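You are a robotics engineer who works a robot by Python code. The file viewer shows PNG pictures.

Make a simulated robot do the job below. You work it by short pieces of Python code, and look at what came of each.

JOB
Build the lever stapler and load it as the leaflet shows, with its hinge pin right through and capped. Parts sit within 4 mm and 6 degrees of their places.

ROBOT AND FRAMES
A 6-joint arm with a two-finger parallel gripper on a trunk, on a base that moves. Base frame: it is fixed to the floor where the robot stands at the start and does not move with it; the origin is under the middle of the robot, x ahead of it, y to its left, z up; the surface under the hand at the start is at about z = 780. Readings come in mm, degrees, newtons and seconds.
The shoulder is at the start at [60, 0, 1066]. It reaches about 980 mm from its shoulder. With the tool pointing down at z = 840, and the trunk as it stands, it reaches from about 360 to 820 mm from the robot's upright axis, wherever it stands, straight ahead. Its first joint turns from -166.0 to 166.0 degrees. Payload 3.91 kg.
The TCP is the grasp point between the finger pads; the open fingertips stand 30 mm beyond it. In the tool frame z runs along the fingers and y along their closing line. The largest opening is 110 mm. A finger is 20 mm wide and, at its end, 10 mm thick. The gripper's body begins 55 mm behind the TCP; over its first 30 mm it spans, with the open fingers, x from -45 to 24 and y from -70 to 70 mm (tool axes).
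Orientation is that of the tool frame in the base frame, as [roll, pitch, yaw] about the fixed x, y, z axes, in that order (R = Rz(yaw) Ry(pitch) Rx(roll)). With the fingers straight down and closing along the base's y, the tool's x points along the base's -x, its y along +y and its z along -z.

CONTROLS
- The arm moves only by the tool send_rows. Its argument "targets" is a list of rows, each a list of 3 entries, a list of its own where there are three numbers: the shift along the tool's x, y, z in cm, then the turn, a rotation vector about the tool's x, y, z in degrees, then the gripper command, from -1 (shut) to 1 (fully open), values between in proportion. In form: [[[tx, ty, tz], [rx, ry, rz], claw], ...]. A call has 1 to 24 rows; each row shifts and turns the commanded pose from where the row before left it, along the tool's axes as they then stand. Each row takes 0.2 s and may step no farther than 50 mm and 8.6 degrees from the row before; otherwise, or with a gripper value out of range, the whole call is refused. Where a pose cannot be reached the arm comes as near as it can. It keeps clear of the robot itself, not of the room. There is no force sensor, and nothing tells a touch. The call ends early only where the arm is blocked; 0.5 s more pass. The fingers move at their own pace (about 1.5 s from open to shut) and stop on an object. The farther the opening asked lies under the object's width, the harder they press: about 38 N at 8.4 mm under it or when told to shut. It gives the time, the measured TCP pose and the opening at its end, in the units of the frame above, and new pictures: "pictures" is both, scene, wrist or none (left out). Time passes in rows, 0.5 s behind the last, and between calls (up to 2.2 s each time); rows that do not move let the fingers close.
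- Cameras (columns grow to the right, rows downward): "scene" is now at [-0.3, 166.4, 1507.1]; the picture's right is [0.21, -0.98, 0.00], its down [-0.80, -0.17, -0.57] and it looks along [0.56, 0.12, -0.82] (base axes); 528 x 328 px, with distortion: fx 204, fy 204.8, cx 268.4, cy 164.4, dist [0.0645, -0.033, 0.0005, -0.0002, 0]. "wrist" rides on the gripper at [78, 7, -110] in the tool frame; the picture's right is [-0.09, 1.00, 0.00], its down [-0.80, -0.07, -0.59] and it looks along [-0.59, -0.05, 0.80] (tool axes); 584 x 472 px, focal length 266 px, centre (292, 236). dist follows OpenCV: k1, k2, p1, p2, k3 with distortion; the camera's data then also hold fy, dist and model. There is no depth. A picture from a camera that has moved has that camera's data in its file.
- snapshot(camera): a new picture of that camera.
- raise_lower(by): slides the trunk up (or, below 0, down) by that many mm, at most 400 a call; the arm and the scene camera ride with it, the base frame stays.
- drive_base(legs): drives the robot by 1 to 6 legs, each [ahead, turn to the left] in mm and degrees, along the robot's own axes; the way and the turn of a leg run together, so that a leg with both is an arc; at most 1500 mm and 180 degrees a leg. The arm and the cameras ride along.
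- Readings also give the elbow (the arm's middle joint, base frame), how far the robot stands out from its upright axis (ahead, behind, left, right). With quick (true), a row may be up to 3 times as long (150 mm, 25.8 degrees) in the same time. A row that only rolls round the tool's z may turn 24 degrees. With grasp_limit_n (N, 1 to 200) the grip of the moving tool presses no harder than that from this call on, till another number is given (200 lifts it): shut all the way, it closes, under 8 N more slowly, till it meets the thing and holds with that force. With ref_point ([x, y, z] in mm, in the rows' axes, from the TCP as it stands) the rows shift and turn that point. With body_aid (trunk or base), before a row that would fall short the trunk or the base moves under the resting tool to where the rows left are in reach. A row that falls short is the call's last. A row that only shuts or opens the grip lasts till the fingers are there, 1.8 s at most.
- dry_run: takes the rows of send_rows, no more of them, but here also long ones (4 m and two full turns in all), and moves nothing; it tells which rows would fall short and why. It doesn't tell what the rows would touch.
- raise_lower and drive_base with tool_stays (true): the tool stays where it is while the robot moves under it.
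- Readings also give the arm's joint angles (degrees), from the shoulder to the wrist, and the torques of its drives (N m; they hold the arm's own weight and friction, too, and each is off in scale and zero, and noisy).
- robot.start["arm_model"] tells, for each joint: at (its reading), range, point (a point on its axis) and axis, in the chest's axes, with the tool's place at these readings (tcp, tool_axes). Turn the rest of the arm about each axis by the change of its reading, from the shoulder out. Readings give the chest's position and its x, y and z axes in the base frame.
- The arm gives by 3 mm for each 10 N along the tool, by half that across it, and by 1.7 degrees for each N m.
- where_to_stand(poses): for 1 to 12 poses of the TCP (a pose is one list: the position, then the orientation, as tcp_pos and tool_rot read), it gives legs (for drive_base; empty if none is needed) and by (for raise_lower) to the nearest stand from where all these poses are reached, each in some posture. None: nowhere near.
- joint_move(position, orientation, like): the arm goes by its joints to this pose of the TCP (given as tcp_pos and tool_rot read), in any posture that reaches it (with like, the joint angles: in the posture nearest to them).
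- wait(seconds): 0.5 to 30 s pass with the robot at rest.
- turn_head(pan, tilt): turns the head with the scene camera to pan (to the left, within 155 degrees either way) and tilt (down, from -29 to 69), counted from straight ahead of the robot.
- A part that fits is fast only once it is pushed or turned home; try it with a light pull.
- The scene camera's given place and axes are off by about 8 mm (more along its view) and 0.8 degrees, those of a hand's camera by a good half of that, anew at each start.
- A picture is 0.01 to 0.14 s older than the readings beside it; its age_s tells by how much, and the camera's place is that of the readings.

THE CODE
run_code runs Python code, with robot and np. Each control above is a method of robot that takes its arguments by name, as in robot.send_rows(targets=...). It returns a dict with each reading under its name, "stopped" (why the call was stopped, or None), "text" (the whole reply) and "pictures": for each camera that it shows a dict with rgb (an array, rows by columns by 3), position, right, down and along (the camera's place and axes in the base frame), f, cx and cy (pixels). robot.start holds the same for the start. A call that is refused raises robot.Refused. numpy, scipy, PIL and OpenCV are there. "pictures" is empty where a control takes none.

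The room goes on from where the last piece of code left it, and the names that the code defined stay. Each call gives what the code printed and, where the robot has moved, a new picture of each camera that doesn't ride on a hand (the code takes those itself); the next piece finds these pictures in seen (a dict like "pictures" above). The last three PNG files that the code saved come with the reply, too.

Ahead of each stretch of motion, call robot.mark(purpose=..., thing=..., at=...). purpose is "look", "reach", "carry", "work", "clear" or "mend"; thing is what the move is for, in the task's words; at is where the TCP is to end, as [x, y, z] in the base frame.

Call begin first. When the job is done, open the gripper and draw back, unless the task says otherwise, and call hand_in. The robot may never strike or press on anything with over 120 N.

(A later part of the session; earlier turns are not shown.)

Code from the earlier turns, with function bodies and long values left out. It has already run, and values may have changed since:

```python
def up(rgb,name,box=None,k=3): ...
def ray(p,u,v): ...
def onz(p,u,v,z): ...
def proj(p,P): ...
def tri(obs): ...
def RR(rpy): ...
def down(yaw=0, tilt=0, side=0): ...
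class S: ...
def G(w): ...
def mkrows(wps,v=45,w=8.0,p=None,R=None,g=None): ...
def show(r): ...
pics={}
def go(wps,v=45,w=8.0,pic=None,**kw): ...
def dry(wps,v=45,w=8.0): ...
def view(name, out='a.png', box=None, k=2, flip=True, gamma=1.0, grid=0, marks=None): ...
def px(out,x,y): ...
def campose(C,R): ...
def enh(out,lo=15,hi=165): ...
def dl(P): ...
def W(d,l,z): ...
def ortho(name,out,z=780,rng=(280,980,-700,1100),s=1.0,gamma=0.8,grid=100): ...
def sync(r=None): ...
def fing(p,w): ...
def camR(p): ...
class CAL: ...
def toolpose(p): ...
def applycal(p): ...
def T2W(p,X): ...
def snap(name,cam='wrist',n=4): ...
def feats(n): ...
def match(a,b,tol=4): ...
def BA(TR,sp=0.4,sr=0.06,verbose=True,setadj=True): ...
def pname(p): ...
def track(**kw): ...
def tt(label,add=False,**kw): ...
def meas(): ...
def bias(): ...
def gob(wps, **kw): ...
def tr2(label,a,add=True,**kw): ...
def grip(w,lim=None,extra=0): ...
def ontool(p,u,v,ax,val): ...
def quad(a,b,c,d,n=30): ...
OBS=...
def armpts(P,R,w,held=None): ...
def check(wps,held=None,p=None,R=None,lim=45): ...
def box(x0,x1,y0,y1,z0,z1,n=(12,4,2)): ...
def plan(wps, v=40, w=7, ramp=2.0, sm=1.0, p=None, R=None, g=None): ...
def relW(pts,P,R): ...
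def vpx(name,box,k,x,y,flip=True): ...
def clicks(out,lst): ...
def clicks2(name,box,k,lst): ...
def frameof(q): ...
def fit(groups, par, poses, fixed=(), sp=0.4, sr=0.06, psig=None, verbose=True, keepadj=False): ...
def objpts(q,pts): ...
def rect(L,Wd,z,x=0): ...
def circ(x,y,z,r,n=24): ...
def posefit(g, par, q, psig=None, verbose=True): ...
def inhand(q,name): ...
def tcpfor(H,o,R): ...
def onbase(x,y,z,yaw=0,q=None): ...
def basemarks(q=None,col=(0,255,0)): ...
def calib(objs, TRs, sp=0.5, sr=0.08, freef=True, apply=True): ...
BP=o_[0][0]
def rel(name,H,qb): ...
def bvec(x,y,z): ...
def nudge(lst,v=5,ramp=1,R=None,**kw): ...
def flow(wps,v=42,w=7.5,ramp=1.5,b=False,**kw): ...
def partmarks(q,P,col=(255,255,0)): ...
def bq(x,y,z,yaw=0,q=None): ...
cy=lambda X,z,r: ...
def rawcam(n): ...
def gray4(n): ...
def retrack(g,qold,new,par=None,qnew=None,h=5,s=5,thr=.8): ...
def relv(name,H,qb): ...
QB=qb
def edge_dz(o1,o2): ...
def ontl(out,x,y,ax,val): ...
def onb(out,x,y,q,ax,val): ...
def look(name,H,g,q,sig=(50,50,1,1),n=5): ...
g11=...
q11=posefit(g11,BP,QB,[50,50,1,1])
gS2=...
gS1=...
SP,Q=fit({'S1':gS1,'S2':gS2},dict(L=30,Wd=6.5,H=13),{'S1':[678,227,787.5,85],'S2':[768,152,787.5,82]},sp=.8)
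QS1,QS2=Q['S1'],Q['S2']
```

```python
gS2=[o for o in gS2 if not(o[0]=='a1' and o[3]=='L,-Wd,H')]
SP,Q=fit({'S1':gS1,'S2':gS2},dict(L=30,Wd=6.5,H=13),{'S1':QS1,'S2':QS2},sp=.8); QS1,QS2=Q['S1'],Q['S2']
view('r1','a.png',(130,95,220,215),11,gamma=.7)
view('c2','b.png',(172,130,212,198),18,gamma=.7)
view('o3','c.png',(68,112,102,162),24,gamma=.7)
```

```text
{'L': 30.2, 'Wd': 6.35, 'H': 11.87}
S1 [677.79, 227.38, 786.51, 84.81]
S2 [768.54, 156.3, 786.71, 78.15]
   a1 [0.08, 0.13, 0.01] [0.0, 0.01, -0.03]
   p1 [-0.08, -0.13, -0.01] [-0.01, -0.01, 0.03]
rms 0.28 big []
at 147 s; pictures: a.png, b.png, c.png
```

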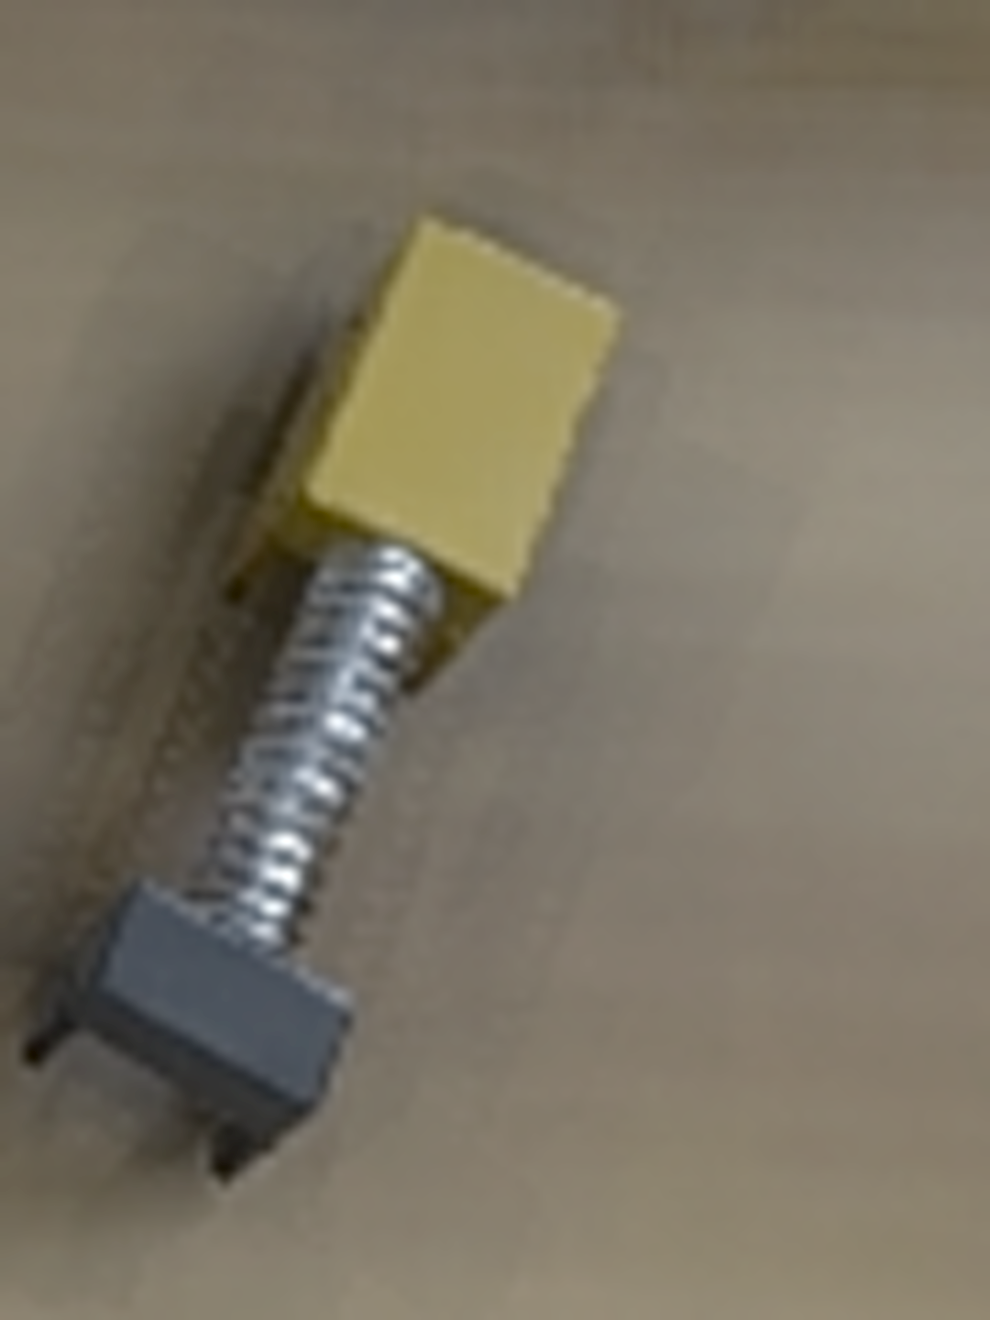

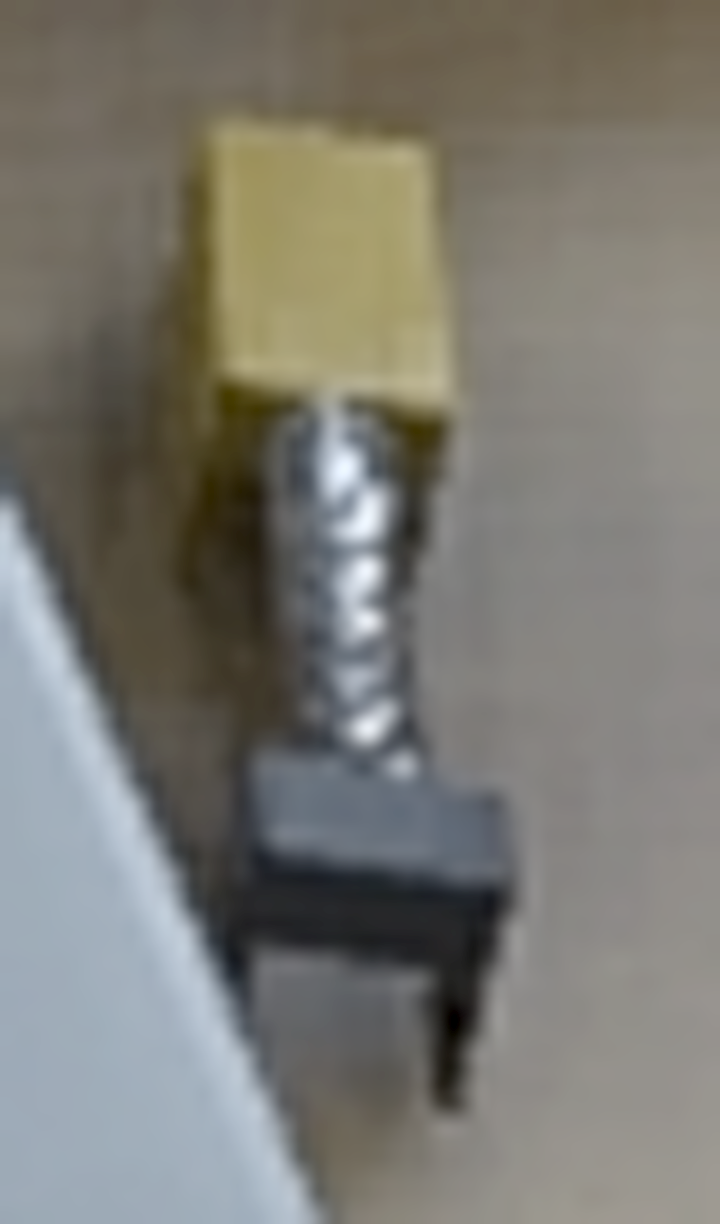

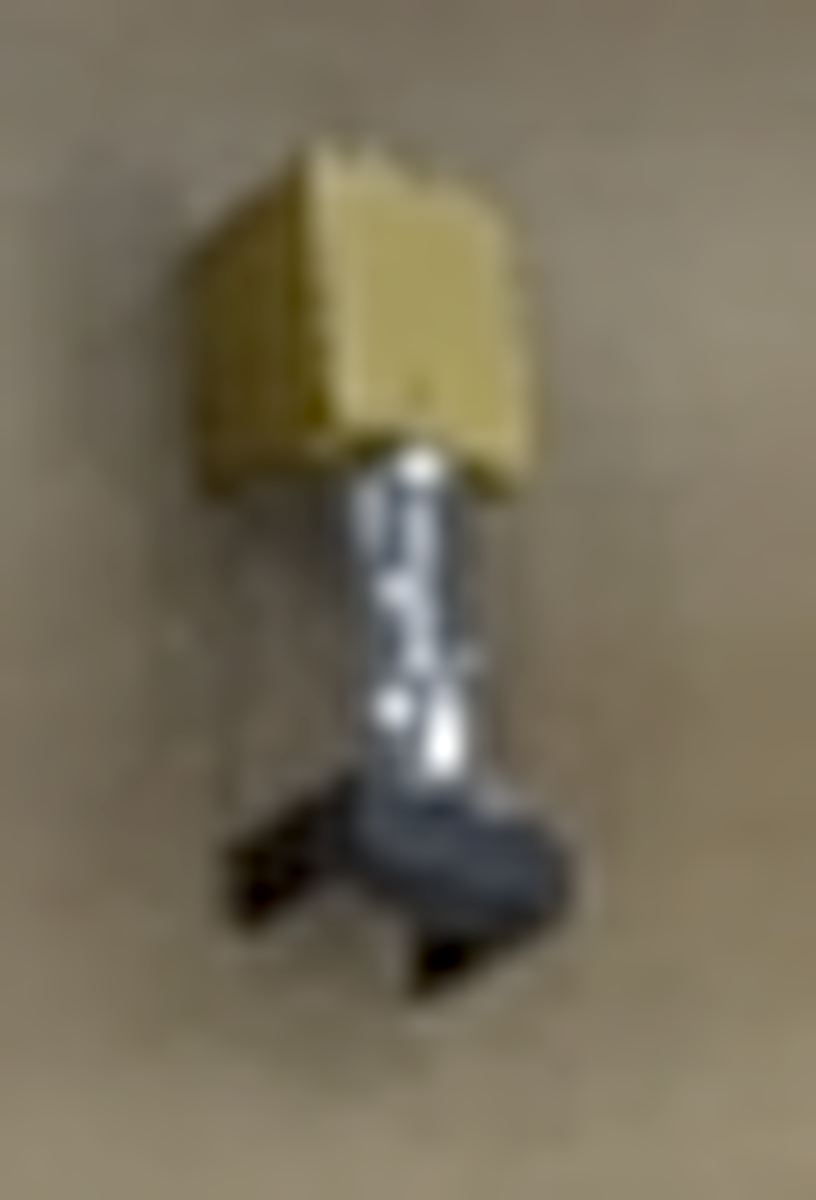

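```python
print(list(pics.keys()))
print(S.p,S.g, dl(S.p))
```

```text
['o1', 's1', 'L1', 'L2', 's2', 's3', 'o2', 'o3', 's4', 'b1', 'b2', 'b3', 'b4', 'c1', 's5', 'w0', 'b5', 'b6', 'b7', 'c2', 'c3', 'c4', 'd0', 'd1', 'r1', 'r2', 'r3', 'r4', 'r5', 'r6', 'a1', 'a2', 'a3', 'a4', 'a5', 'a6', 'a7', 'p1', 'p2', 'p3', 'p4', 'p4b', 'p5', 'p6', 'p7', 'm1', 'm2', 'm3', 'm4', 'm5', 'm6', 'm7', 'm8', 'm9', 'm10', 'm11']
[204.6 552.5 914.9] -0.27272727272727265 [373.3 455.7 914.9]
at 147 s; pictures: none, as the robot has not moved
```

View /tmp/a.png

```text
The path /tmp/a.png does not exist. Please provide a valid path.
```

```python
import os
print(os.getcwd(), os.listdir('.'))
print(pics['L1']['rgb'].shape, pics['L2']['rgb'].shape)
view('L1','a.png',None,2,flip=False)
view('L2','b.png',None,2,flip=False)
view('o3','c.png',None,2)
```

```text
/workdir/runs/start0 ['now.json', '.link', '.new', 'a.png', '.mark', 'c.png', '.shown', 'printed.txt', 'pics', 'b.png']
(472, 584, 3) (472, 584, 3)
at 147 s; pictures: a.png, b.png, c.png
```

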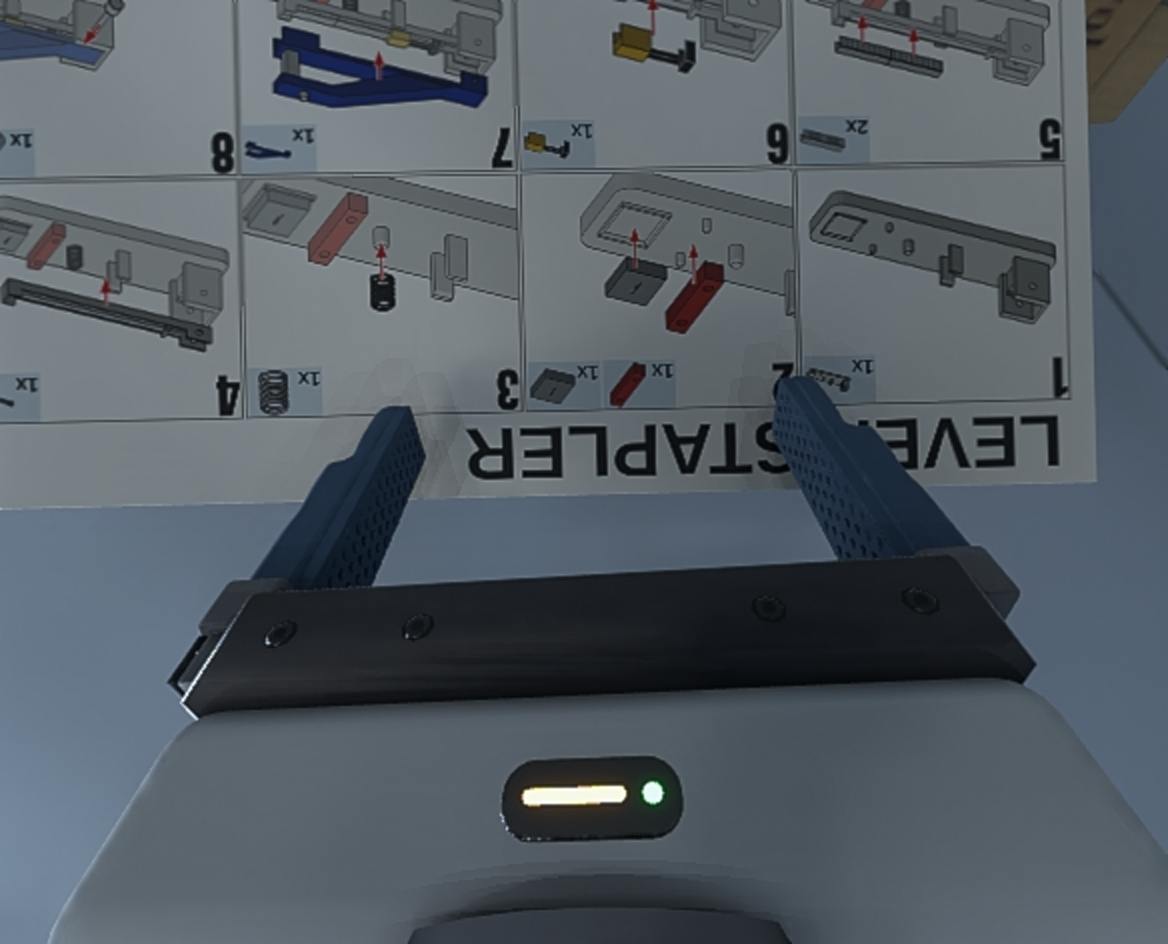

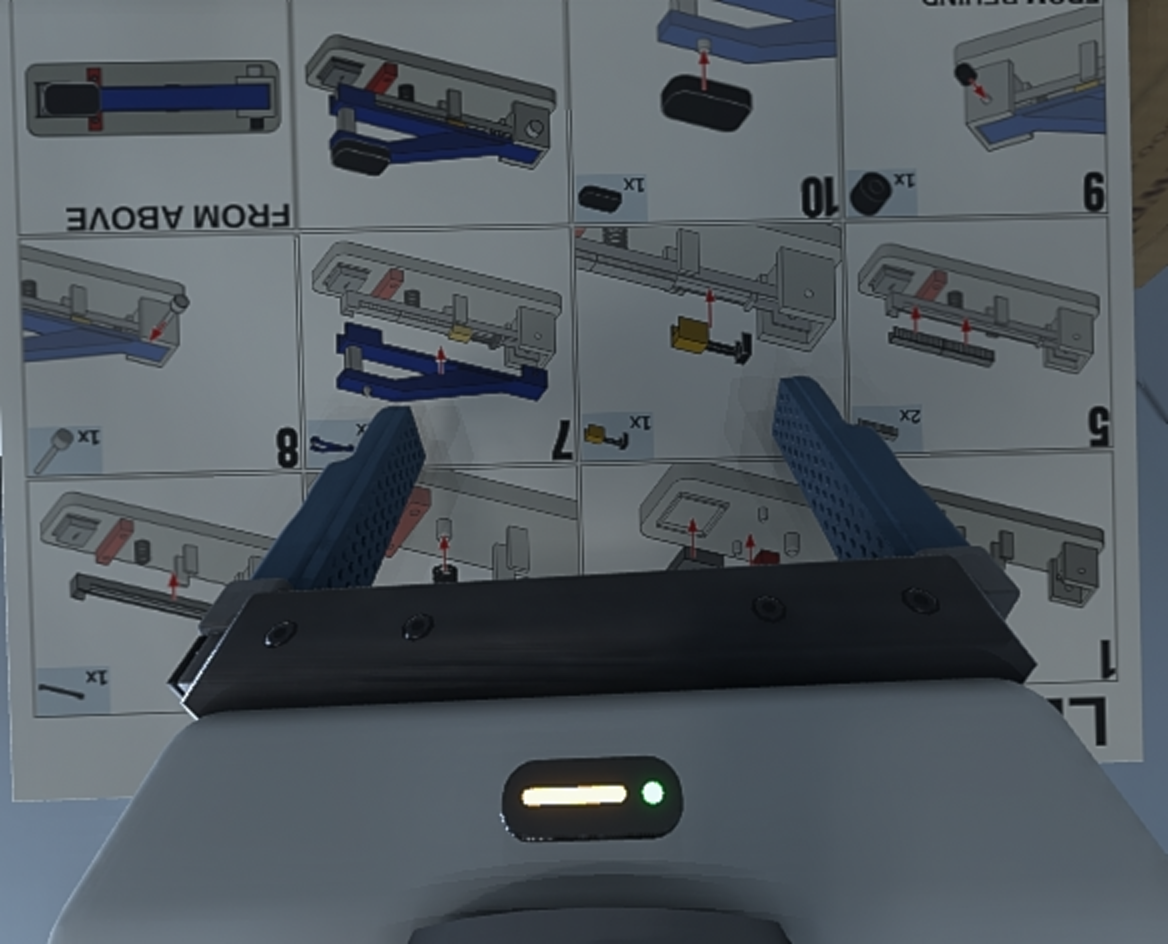

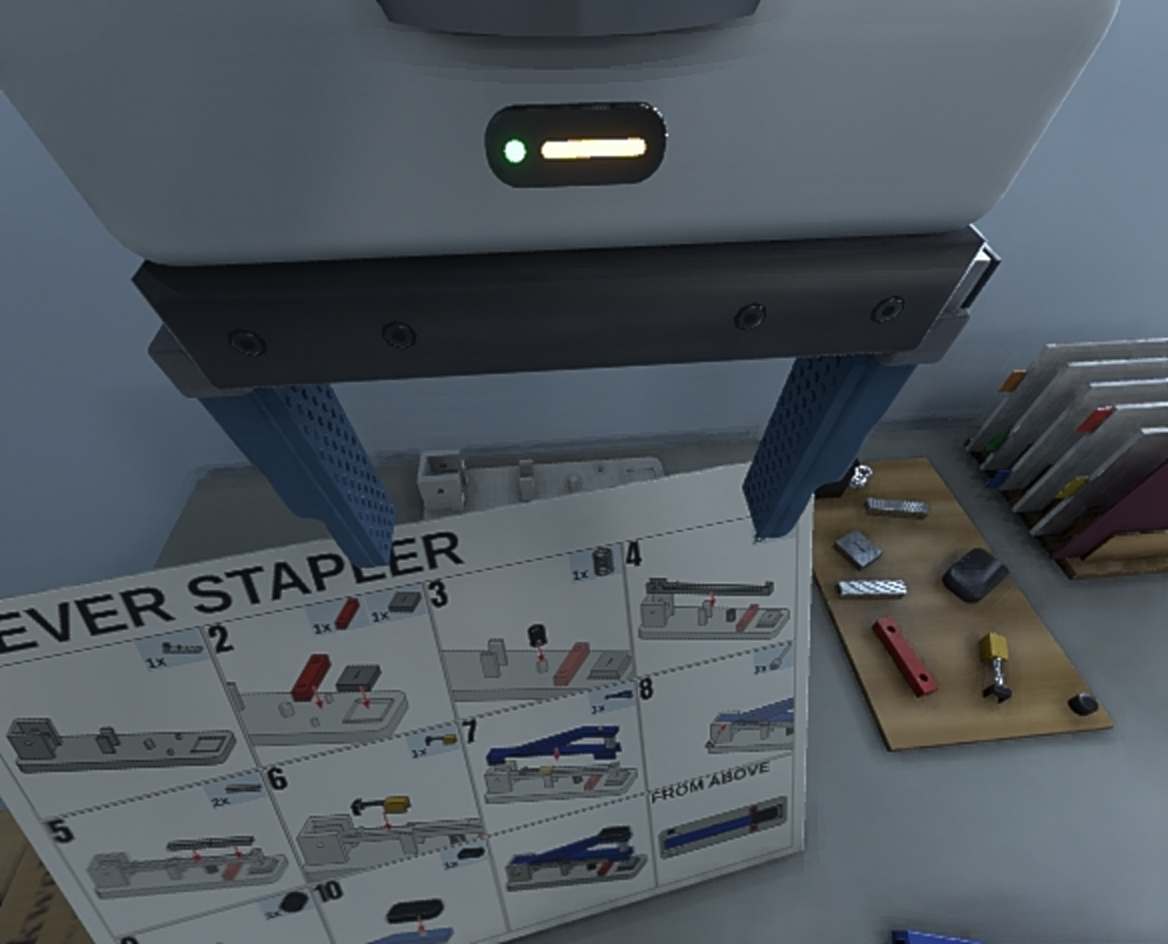

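```python
import inspect
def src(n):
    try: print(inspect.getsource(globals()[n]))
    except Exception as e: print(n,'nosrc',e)
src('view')
view('L2','a.png',(25,245,165,360),8,gamma=0.7)
view('L2','b.png',(160,245,300,360),8,gamma=0.7)
view('L2','c.png',(295,240,440,360),8,gamma=0.7)
```

```text
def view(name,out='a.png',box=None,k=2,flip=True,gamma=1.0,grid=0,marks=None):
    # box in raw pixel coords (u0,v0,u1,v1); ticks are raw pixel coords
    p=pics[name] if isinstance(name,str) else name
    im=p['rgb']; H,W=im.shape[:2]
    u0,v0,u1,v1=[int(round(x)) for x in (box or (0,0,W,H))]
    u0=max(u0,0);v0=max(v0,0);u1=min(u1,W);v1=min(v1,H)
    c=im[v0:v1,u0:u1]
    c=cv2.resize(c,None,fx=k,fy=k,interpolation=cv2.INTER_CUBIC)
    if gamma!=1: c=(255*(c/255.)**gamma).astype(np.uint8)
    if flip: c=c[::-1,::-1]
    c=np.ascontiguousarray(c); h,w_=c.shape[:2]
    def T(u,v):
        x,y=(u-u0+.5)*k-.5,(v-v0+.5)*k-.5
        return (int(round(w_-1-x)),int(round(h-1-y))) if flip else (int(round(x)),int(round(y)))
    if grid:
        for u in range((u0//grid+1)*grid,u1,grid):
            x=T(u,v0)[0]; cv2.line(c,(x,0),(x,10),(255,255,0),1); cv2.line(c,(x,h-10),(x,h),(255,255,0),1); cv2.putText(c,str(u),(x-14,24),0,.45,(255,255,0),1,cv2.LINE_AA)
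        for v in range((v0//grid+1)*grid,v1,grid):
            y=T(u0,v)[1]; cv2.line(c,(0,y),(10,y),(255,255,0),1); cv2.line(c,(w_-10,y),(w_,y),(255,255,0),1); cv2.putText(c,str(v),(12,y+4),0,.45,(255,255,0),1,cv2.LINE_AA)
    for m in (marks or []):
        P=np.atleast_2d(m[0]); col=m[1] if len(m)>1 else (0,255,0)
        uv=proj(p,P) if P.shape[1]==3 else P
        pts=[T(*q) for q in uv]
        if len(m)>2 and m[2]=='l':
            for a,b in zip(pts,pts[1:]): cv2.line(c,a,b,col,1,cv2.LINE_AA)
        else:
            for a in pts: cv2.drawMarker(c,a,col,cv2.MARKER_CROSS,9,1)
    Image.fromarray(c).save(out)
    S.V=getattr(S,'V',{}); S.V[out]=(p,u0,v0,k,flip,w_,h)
at 147 s; pictures: a.png, b.png, c.png
```

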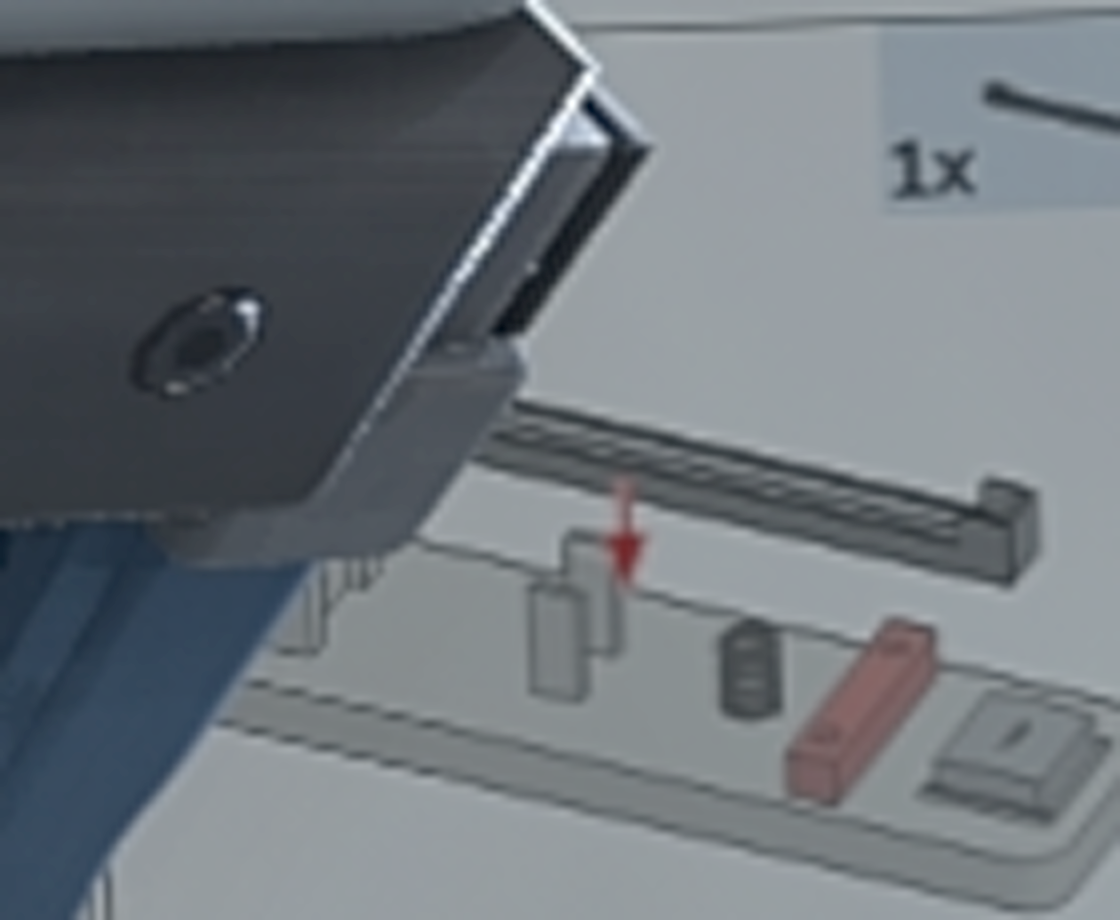

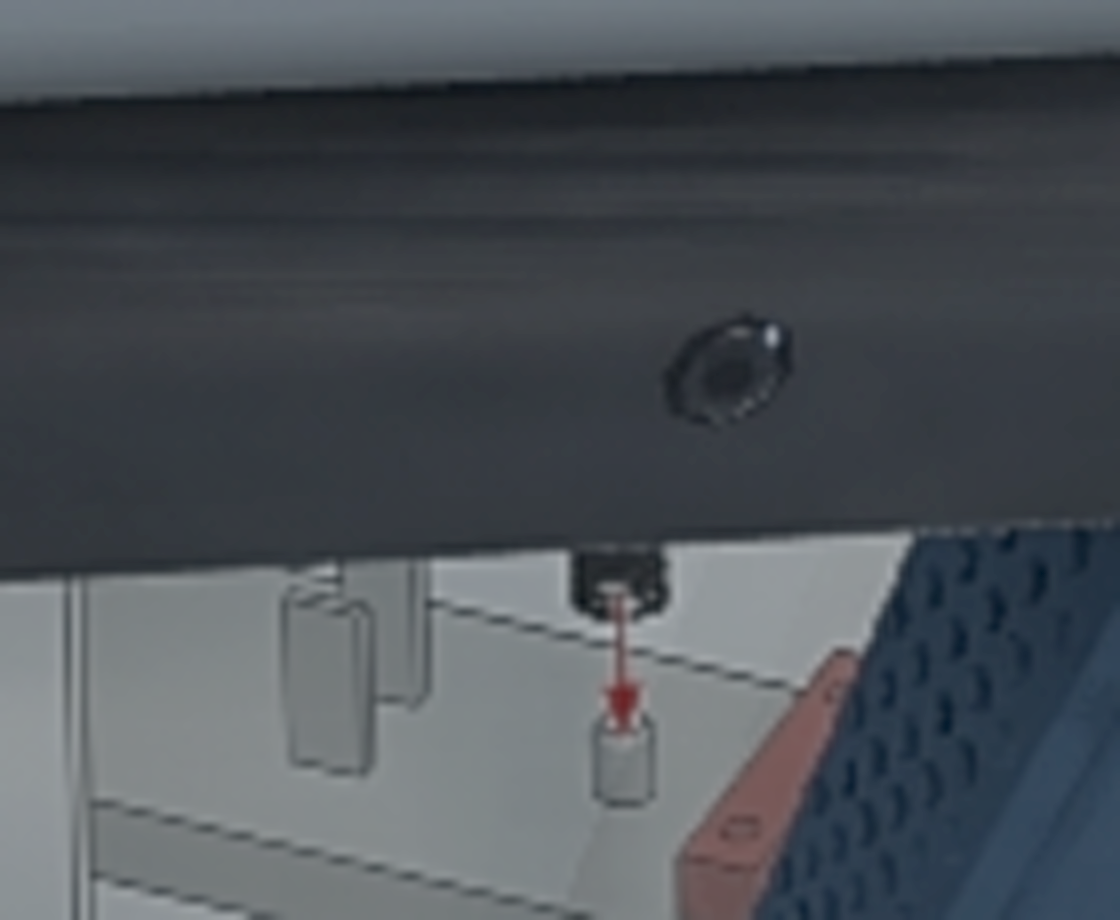

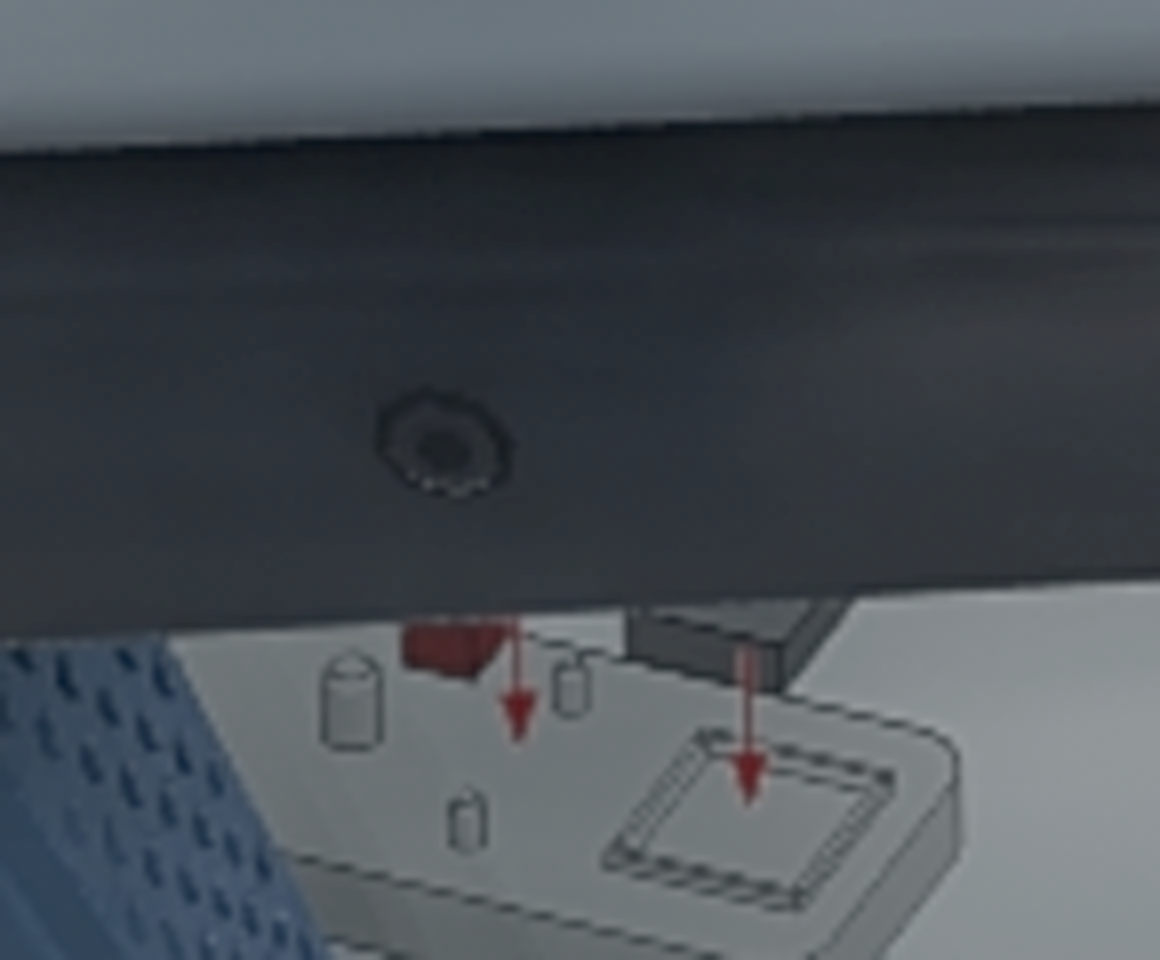

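```python
view('L2','a.png',(420,108,560,228),8,gamma=0.7)
view('L2','b.png',(286,108,426,228),8,gamma=0.7)
view('L2','c.png',(148,112,292,232),8,gamma=0.7)
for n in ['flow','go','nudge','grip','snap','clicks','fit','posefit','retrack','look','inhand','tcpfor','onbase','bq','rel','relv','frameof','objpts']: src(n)
```

```text
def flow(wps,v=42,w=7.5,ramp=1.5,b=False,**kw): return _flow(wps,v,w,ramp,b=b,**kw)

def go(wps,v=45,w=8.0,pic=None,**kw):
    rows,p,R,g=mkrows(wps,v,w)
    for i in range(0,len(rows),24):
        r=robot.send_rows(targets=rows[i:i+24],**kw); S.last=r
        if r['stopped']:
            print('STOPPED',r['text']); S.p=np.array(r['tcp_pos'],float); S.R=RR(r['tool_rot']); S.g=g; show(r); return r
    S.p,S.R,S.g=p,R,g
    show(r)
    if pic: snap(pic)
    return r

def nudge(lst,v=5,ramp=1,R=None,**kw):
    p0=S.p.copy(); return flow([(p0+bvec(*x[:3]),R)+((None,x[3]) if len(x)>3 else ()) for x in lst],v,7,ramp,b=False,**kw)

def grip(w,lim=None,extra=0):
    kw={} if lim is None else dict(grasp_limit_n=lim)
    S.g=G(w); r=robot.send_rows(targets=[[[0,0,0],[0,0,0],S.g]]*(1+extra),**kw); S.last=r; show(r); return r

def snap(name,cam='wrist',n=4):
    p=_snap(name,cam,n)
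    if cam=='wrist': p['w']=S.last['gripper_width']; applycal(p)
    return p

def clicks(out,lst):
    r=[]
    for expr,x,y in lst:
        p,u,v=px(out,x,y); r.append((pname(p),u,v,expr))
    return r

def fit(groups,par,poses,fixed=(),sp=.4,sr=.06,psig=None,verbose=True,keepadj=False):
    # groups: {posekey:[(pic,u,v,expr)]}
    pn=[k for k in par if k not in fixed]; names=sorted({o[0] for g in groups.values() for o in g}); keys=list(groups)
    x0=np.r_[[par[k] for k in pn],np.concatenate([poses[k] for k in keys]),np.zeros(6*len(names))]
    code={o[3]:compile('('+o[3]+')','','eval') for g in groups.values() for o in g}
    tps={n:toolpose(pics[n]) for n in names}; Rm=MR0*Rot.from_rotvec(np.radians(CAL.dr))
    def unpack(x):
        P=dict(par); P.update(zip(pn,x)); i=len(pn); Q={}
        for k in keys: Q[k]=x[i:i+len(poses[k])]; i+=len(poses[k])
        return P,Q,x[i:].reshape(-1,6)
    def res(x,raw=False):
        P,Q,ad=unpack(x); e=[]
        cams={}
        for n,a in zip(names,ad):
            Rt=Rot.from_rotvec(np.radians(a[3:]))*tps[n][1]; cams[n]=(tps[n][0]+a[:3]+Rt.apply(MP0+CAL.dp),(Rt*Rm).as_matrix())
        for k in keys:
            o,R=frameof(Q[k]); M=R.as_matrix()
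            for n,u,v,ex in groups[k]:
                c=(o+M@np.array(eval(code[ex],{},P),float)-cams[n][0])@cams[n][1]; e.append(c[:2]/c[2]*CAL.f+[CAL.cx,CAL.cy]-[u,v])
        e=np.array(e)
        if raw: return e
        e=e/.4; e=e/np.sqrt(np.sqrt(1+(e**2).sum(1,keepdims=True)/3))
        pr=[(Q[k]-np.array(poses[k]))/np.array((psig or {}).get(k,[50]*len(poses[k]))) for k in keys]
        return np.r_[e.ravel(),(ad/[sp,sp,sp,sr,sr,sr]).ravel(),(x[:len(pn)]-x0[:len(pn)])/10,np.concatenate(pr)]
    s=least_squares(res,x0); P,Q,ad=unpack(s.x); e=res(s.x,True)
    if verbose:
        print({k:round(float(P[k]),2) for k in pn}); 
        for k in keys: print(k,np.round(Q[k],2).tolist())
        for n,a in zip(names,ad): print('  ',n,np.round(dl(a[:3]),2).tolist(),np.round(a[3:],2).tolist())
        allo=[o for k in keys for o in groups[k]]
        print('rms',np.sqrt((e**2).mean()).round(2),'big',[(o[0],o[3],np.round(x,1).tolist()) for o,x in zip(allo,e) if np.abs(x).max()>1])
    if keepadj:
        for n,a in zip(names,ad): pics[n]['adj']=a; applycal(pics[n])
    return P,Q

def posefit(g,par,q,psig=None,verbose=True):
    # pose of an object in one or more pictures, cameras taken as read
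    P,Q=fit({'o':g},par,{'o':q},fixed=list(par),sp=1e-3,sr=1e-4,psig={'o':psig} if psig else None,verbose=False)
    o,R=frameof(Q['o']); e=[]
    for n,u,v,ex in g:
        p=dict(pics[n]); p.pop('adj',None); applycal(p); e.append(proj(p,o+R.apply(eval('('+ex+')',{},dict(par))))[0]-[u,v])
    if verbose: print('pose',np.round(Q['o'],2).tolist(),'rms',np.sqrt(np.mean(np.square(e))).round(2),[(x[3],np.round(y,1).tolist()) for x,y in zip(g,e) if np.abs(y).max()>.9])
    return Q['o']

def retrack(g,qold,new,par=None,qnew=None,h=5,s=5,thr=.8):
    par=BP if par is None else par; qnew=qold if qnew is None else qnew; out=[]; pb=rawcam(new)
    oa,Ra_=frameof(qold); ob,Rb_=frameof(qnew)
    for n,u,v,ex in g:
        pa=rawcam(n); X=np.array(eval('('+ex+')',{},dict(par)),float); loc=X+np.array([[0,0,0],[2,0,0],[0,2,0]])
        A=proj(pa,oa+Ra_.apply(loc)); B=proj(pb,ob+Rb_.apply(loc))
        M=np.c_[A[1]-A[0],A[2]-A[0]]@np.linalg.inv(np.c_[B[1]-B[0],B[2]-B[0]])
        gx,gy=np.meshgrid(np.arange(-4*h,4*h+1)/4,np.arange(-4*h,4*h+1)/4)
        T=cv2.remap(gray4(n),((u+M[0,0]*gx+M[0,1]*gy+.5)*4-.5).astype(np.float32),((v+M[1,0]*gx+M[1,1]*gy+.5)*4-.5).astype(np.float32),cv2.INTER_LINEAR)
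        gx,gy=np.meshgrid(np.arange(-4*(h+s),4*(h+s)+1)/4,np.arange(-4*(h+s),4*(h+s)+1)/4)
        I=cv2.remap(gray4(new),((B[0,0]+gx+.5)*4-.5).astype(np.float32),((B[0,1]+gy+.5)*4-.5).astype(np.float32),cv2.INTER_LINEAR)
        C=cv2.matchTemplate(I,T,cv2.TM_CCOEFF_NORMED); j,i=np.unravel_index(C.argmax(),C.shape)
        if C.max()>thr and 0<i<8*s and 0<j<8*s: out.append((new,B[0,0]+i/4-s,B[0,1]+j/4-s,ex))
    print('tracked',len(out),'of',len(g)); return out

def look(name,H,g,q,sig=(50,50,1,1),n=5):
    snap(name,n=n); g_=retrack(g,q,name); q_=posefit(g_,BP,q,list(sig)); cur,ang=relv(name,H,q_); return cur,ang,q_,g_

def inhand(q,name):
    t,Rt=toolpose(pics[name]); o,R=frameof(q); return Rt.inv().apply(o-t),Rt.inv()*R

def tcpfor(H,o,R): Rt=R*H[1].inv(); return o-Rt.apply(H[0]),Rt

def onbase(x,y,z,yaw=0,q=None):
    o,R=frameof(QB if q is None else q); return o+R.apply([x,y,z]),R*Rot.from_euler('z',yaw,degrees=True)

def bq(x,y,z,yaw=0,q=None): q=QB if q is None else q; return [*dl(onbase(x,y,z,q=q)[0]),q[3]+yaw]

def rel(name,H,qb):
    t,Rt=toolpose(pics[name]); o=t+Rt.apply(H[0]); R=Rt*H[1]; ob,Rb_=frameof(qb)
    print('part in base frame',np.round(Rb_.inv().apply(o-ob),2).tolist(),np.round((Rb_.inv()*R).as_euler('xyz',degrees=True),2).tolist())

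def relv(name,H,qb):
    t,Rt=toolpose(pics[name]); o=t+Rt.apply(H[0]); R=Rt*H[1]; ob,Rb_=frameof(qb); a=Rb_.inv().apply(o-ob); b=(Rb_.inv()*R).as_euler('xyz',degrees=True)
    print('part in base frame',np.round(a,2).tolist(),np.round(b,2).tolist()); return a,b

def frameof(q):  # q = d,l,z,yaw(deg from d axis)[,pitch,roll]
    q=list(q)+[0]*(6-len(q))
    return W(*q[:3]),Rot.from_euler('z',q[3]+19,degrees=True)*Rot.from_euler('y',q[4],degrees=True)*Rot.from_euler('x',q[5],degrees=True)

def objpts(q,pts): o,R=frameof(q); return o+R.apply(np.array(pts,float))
at 147 s; pictures: a.png, b.png, c.png
```

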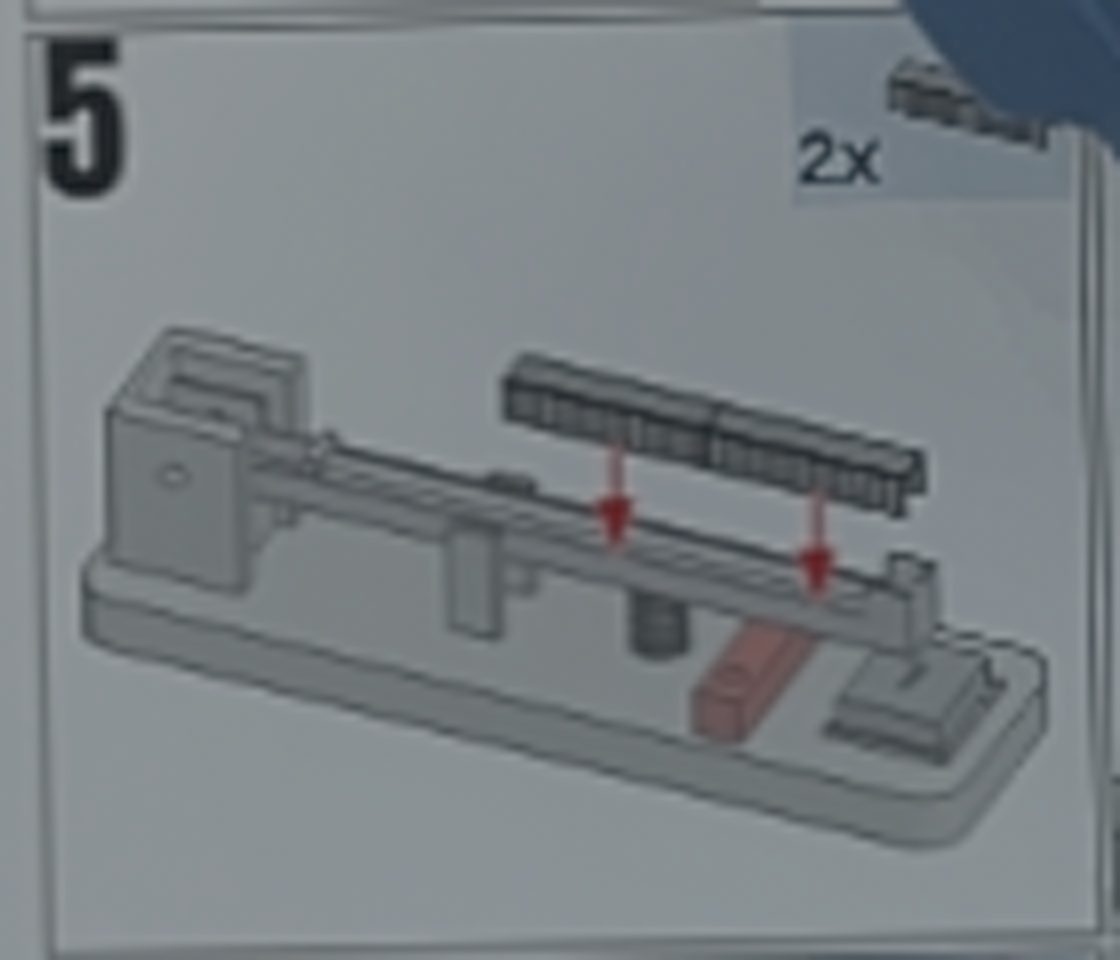

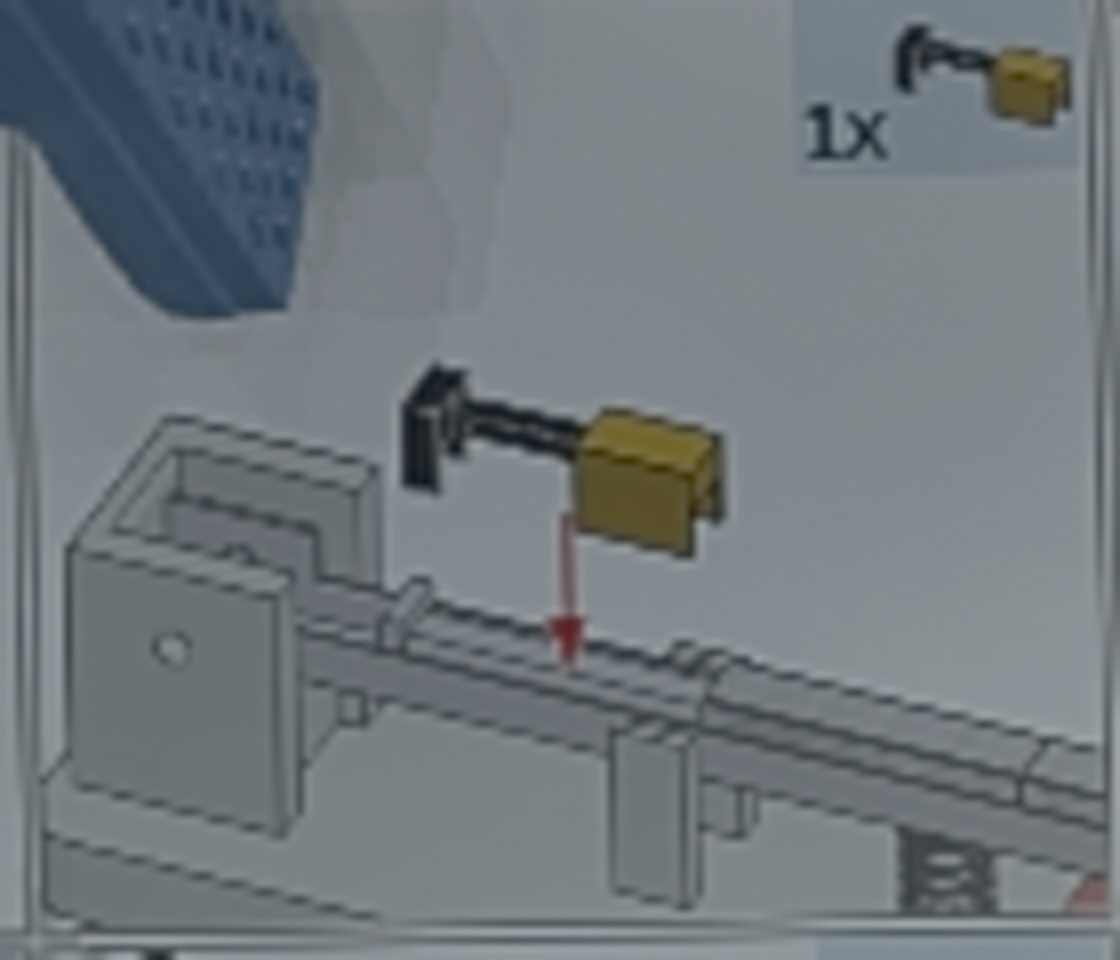

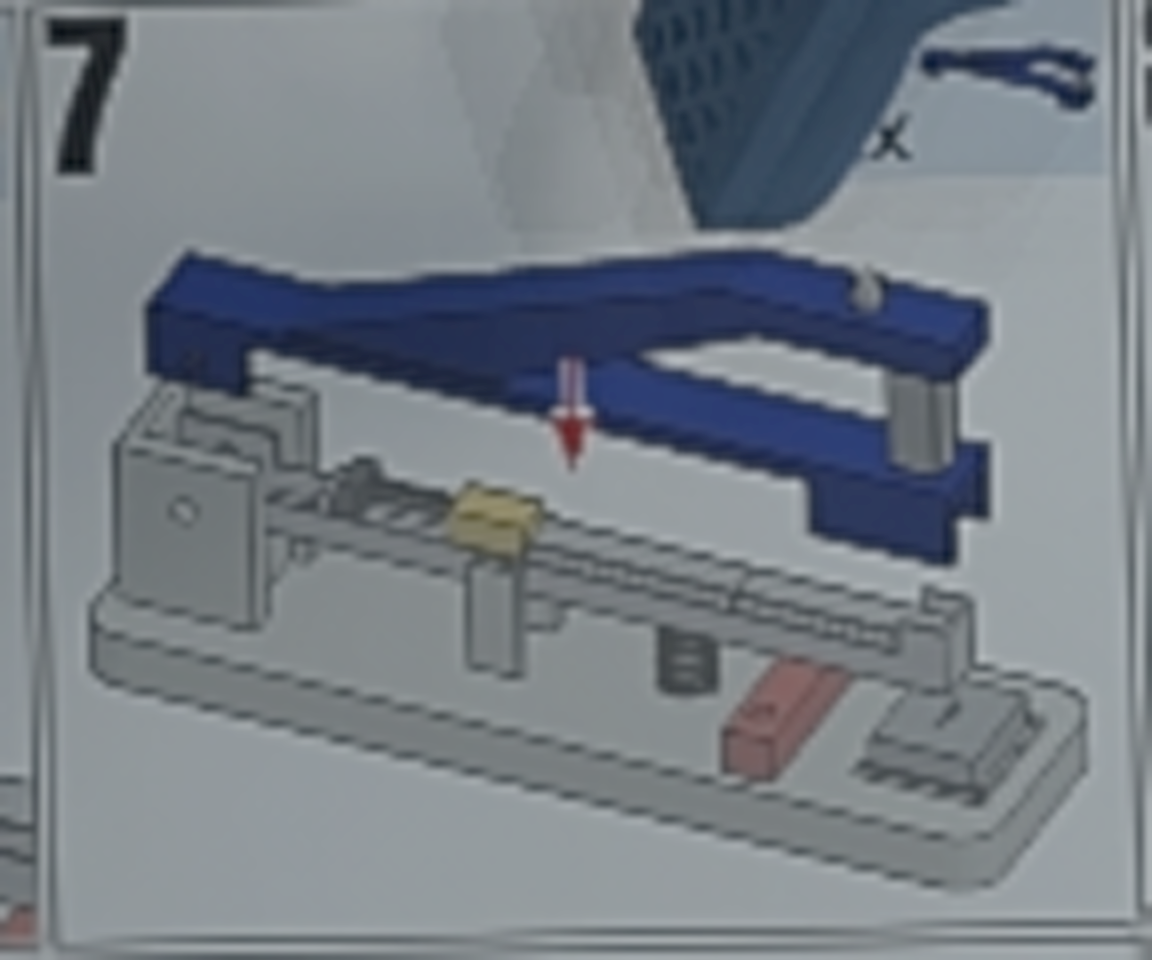

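```python
view('r1','a.png',(130,95,220,215),11)
view('c2','b.png',(172,130,212,198),18)
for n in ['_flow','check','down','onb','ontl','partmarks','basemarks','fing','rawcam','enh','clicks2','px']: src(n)
print(BP); print(SP); print(OBS)
```

```text
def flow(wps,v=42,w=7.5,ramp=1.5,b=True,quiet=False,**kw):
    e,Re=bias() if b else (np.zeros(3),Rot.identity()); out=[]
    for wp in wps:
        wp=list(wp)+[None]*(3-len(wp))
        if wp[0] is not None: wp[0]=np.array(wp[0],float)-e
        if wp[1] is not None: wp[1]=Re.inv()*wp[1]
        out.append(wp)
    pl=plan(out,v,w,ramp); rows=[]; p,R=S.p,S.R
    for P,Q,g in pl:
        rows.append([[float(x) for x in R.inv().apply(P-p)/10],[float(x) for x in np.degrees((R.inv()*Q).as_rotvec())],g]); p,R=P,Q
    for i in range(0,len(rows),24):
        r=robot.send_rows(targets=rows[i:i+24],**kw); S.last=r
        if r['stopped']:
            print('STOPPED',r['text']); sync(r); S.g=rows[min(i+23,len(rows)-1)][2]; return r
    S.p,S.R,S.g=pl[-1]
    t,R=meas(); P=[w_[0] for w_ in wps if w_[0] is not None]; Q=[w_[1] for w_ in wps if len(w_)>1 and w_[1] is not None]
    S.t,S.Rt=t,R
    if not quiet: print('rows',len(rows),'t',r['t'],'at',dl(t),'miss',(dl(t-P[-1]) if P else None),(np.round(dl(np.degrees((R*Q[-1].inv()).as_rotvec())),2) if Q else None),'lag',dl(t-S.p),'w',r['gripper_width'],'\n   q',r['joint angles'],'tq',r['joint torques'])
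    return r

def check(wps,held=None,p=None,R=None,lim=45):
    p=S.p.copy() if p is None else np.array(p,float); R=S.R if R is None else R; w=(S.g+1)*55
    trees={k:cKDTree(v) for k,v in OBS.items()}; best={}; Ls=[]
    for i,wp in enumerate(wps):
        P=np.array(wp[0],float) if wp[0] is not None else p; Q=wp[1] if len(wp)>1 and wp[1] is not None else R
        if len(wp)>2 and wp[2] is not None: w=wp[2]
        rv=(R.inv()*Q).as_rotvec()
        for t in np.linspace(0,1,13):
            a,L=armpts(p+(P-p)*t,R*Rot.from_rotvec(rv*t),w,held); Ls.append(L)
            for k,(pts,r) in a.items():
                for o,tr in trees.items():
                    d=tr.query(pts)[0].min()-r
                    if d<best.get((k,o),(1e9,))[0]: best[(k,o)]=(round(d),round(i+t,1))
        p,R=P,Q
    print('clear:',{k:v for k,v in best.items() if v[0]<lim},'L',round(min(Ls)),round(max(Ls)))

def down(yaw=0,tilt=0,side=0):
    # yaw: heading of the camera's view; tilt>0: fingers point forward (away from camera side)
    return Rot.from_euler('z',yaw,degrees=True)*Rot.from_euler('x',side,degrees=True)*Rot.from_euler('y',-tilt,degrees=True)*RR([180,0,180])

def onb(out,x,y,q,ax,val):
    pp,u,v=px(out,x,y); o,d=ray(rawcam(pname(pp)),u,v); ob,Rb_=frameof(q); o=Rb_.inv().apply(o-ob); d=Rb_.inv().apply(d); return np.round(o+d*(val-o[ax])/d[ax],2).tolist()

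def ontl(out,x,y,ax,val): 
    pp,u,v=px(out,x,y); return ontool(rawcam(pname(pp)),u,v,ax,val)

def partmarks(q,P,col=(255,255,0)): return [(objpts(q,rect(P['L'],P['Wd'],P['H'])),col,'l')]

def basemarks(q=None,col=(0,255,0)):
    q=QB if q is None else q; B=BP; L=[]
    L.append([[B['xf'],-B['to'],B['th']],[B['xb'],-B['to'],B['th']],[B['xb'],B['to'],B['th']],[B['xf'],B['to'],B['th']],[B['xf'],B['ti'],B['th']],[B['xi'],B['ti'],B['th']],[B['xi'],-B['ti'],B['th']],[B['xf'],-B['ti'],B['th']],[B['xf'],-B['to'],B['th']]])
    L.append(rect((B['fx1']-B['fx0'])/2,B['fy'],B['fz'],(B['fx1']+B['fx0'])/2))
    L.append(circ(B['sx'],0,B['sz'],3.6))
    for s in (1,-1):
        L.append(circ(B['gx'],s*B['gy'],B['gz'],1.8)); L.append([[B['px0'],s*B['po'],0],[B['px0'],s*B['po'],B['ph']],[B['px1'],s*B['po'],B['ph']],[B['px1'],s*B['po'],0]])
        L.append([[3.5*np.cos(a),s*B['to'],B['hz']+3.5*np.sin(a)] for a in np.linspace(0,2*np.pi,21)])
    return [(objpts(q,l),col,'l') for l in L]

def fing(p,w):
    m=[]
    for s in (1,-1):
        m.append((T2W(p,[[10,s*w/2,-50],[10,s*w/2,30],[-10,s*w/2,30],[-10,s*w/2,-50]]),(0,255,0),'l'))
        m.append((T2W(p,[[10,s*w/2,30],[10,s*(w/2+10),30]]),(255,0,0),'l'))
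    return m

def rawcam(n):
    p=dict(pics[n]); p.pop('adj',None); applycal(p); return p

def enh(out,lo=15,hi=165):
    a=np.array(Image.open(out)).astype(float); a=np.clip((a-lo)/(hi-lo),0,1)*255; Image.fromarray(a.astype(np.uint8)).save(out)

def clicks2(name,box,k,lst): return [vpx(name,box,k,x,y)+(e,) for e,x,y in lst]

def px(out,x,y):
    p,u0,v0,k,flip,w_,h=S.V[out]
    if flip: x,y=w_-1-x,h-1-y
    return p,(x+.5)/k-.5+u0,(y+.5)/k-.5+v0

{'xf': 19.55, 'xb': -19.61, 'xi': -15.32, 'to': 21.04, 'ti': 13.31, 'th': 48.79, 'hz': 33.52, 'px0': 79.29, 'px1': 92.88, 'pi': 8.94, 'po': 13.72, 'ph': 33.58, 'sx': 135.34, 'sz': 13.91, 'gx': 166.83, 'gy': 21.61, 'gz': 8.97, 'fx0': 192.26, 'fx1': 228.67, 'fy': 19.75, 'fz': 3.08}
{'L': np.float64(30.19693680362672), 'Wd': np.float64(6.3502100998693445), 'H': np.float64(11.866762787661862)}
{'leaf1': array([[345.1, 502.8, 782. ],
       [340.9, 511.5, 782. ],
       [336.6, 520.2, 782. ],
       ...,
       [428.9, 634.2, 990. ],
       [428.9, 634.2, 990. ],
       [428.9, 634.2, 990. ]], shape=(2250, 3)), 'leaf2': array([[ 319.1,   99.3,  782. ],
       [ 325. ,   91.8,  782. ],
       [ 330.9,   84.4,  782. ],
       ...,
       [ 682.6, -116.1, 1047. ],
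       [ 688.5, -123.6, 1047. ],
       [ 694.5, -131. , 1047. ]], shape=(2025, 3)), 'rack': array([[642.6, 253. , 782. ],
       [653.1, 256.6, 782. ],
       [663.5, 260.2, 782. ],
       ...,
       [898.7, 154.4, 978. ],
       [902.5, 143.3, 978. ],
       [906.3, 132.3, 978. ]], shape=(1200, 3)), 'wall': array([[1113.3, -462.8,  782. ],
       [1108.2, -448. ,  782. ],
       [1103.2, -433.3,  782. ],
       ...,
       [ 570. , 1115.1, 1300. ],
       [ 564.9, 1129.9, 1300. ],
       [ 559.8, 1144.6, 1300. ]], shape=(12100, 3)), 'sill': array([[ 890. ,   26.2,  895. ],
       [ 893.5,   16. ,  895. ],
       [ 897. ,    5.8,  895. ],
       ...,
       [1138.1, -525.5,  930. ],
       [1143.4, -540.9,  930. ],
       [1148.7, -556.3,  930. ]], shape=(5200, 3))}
at 147 s; pictures: a.png, b.png
```

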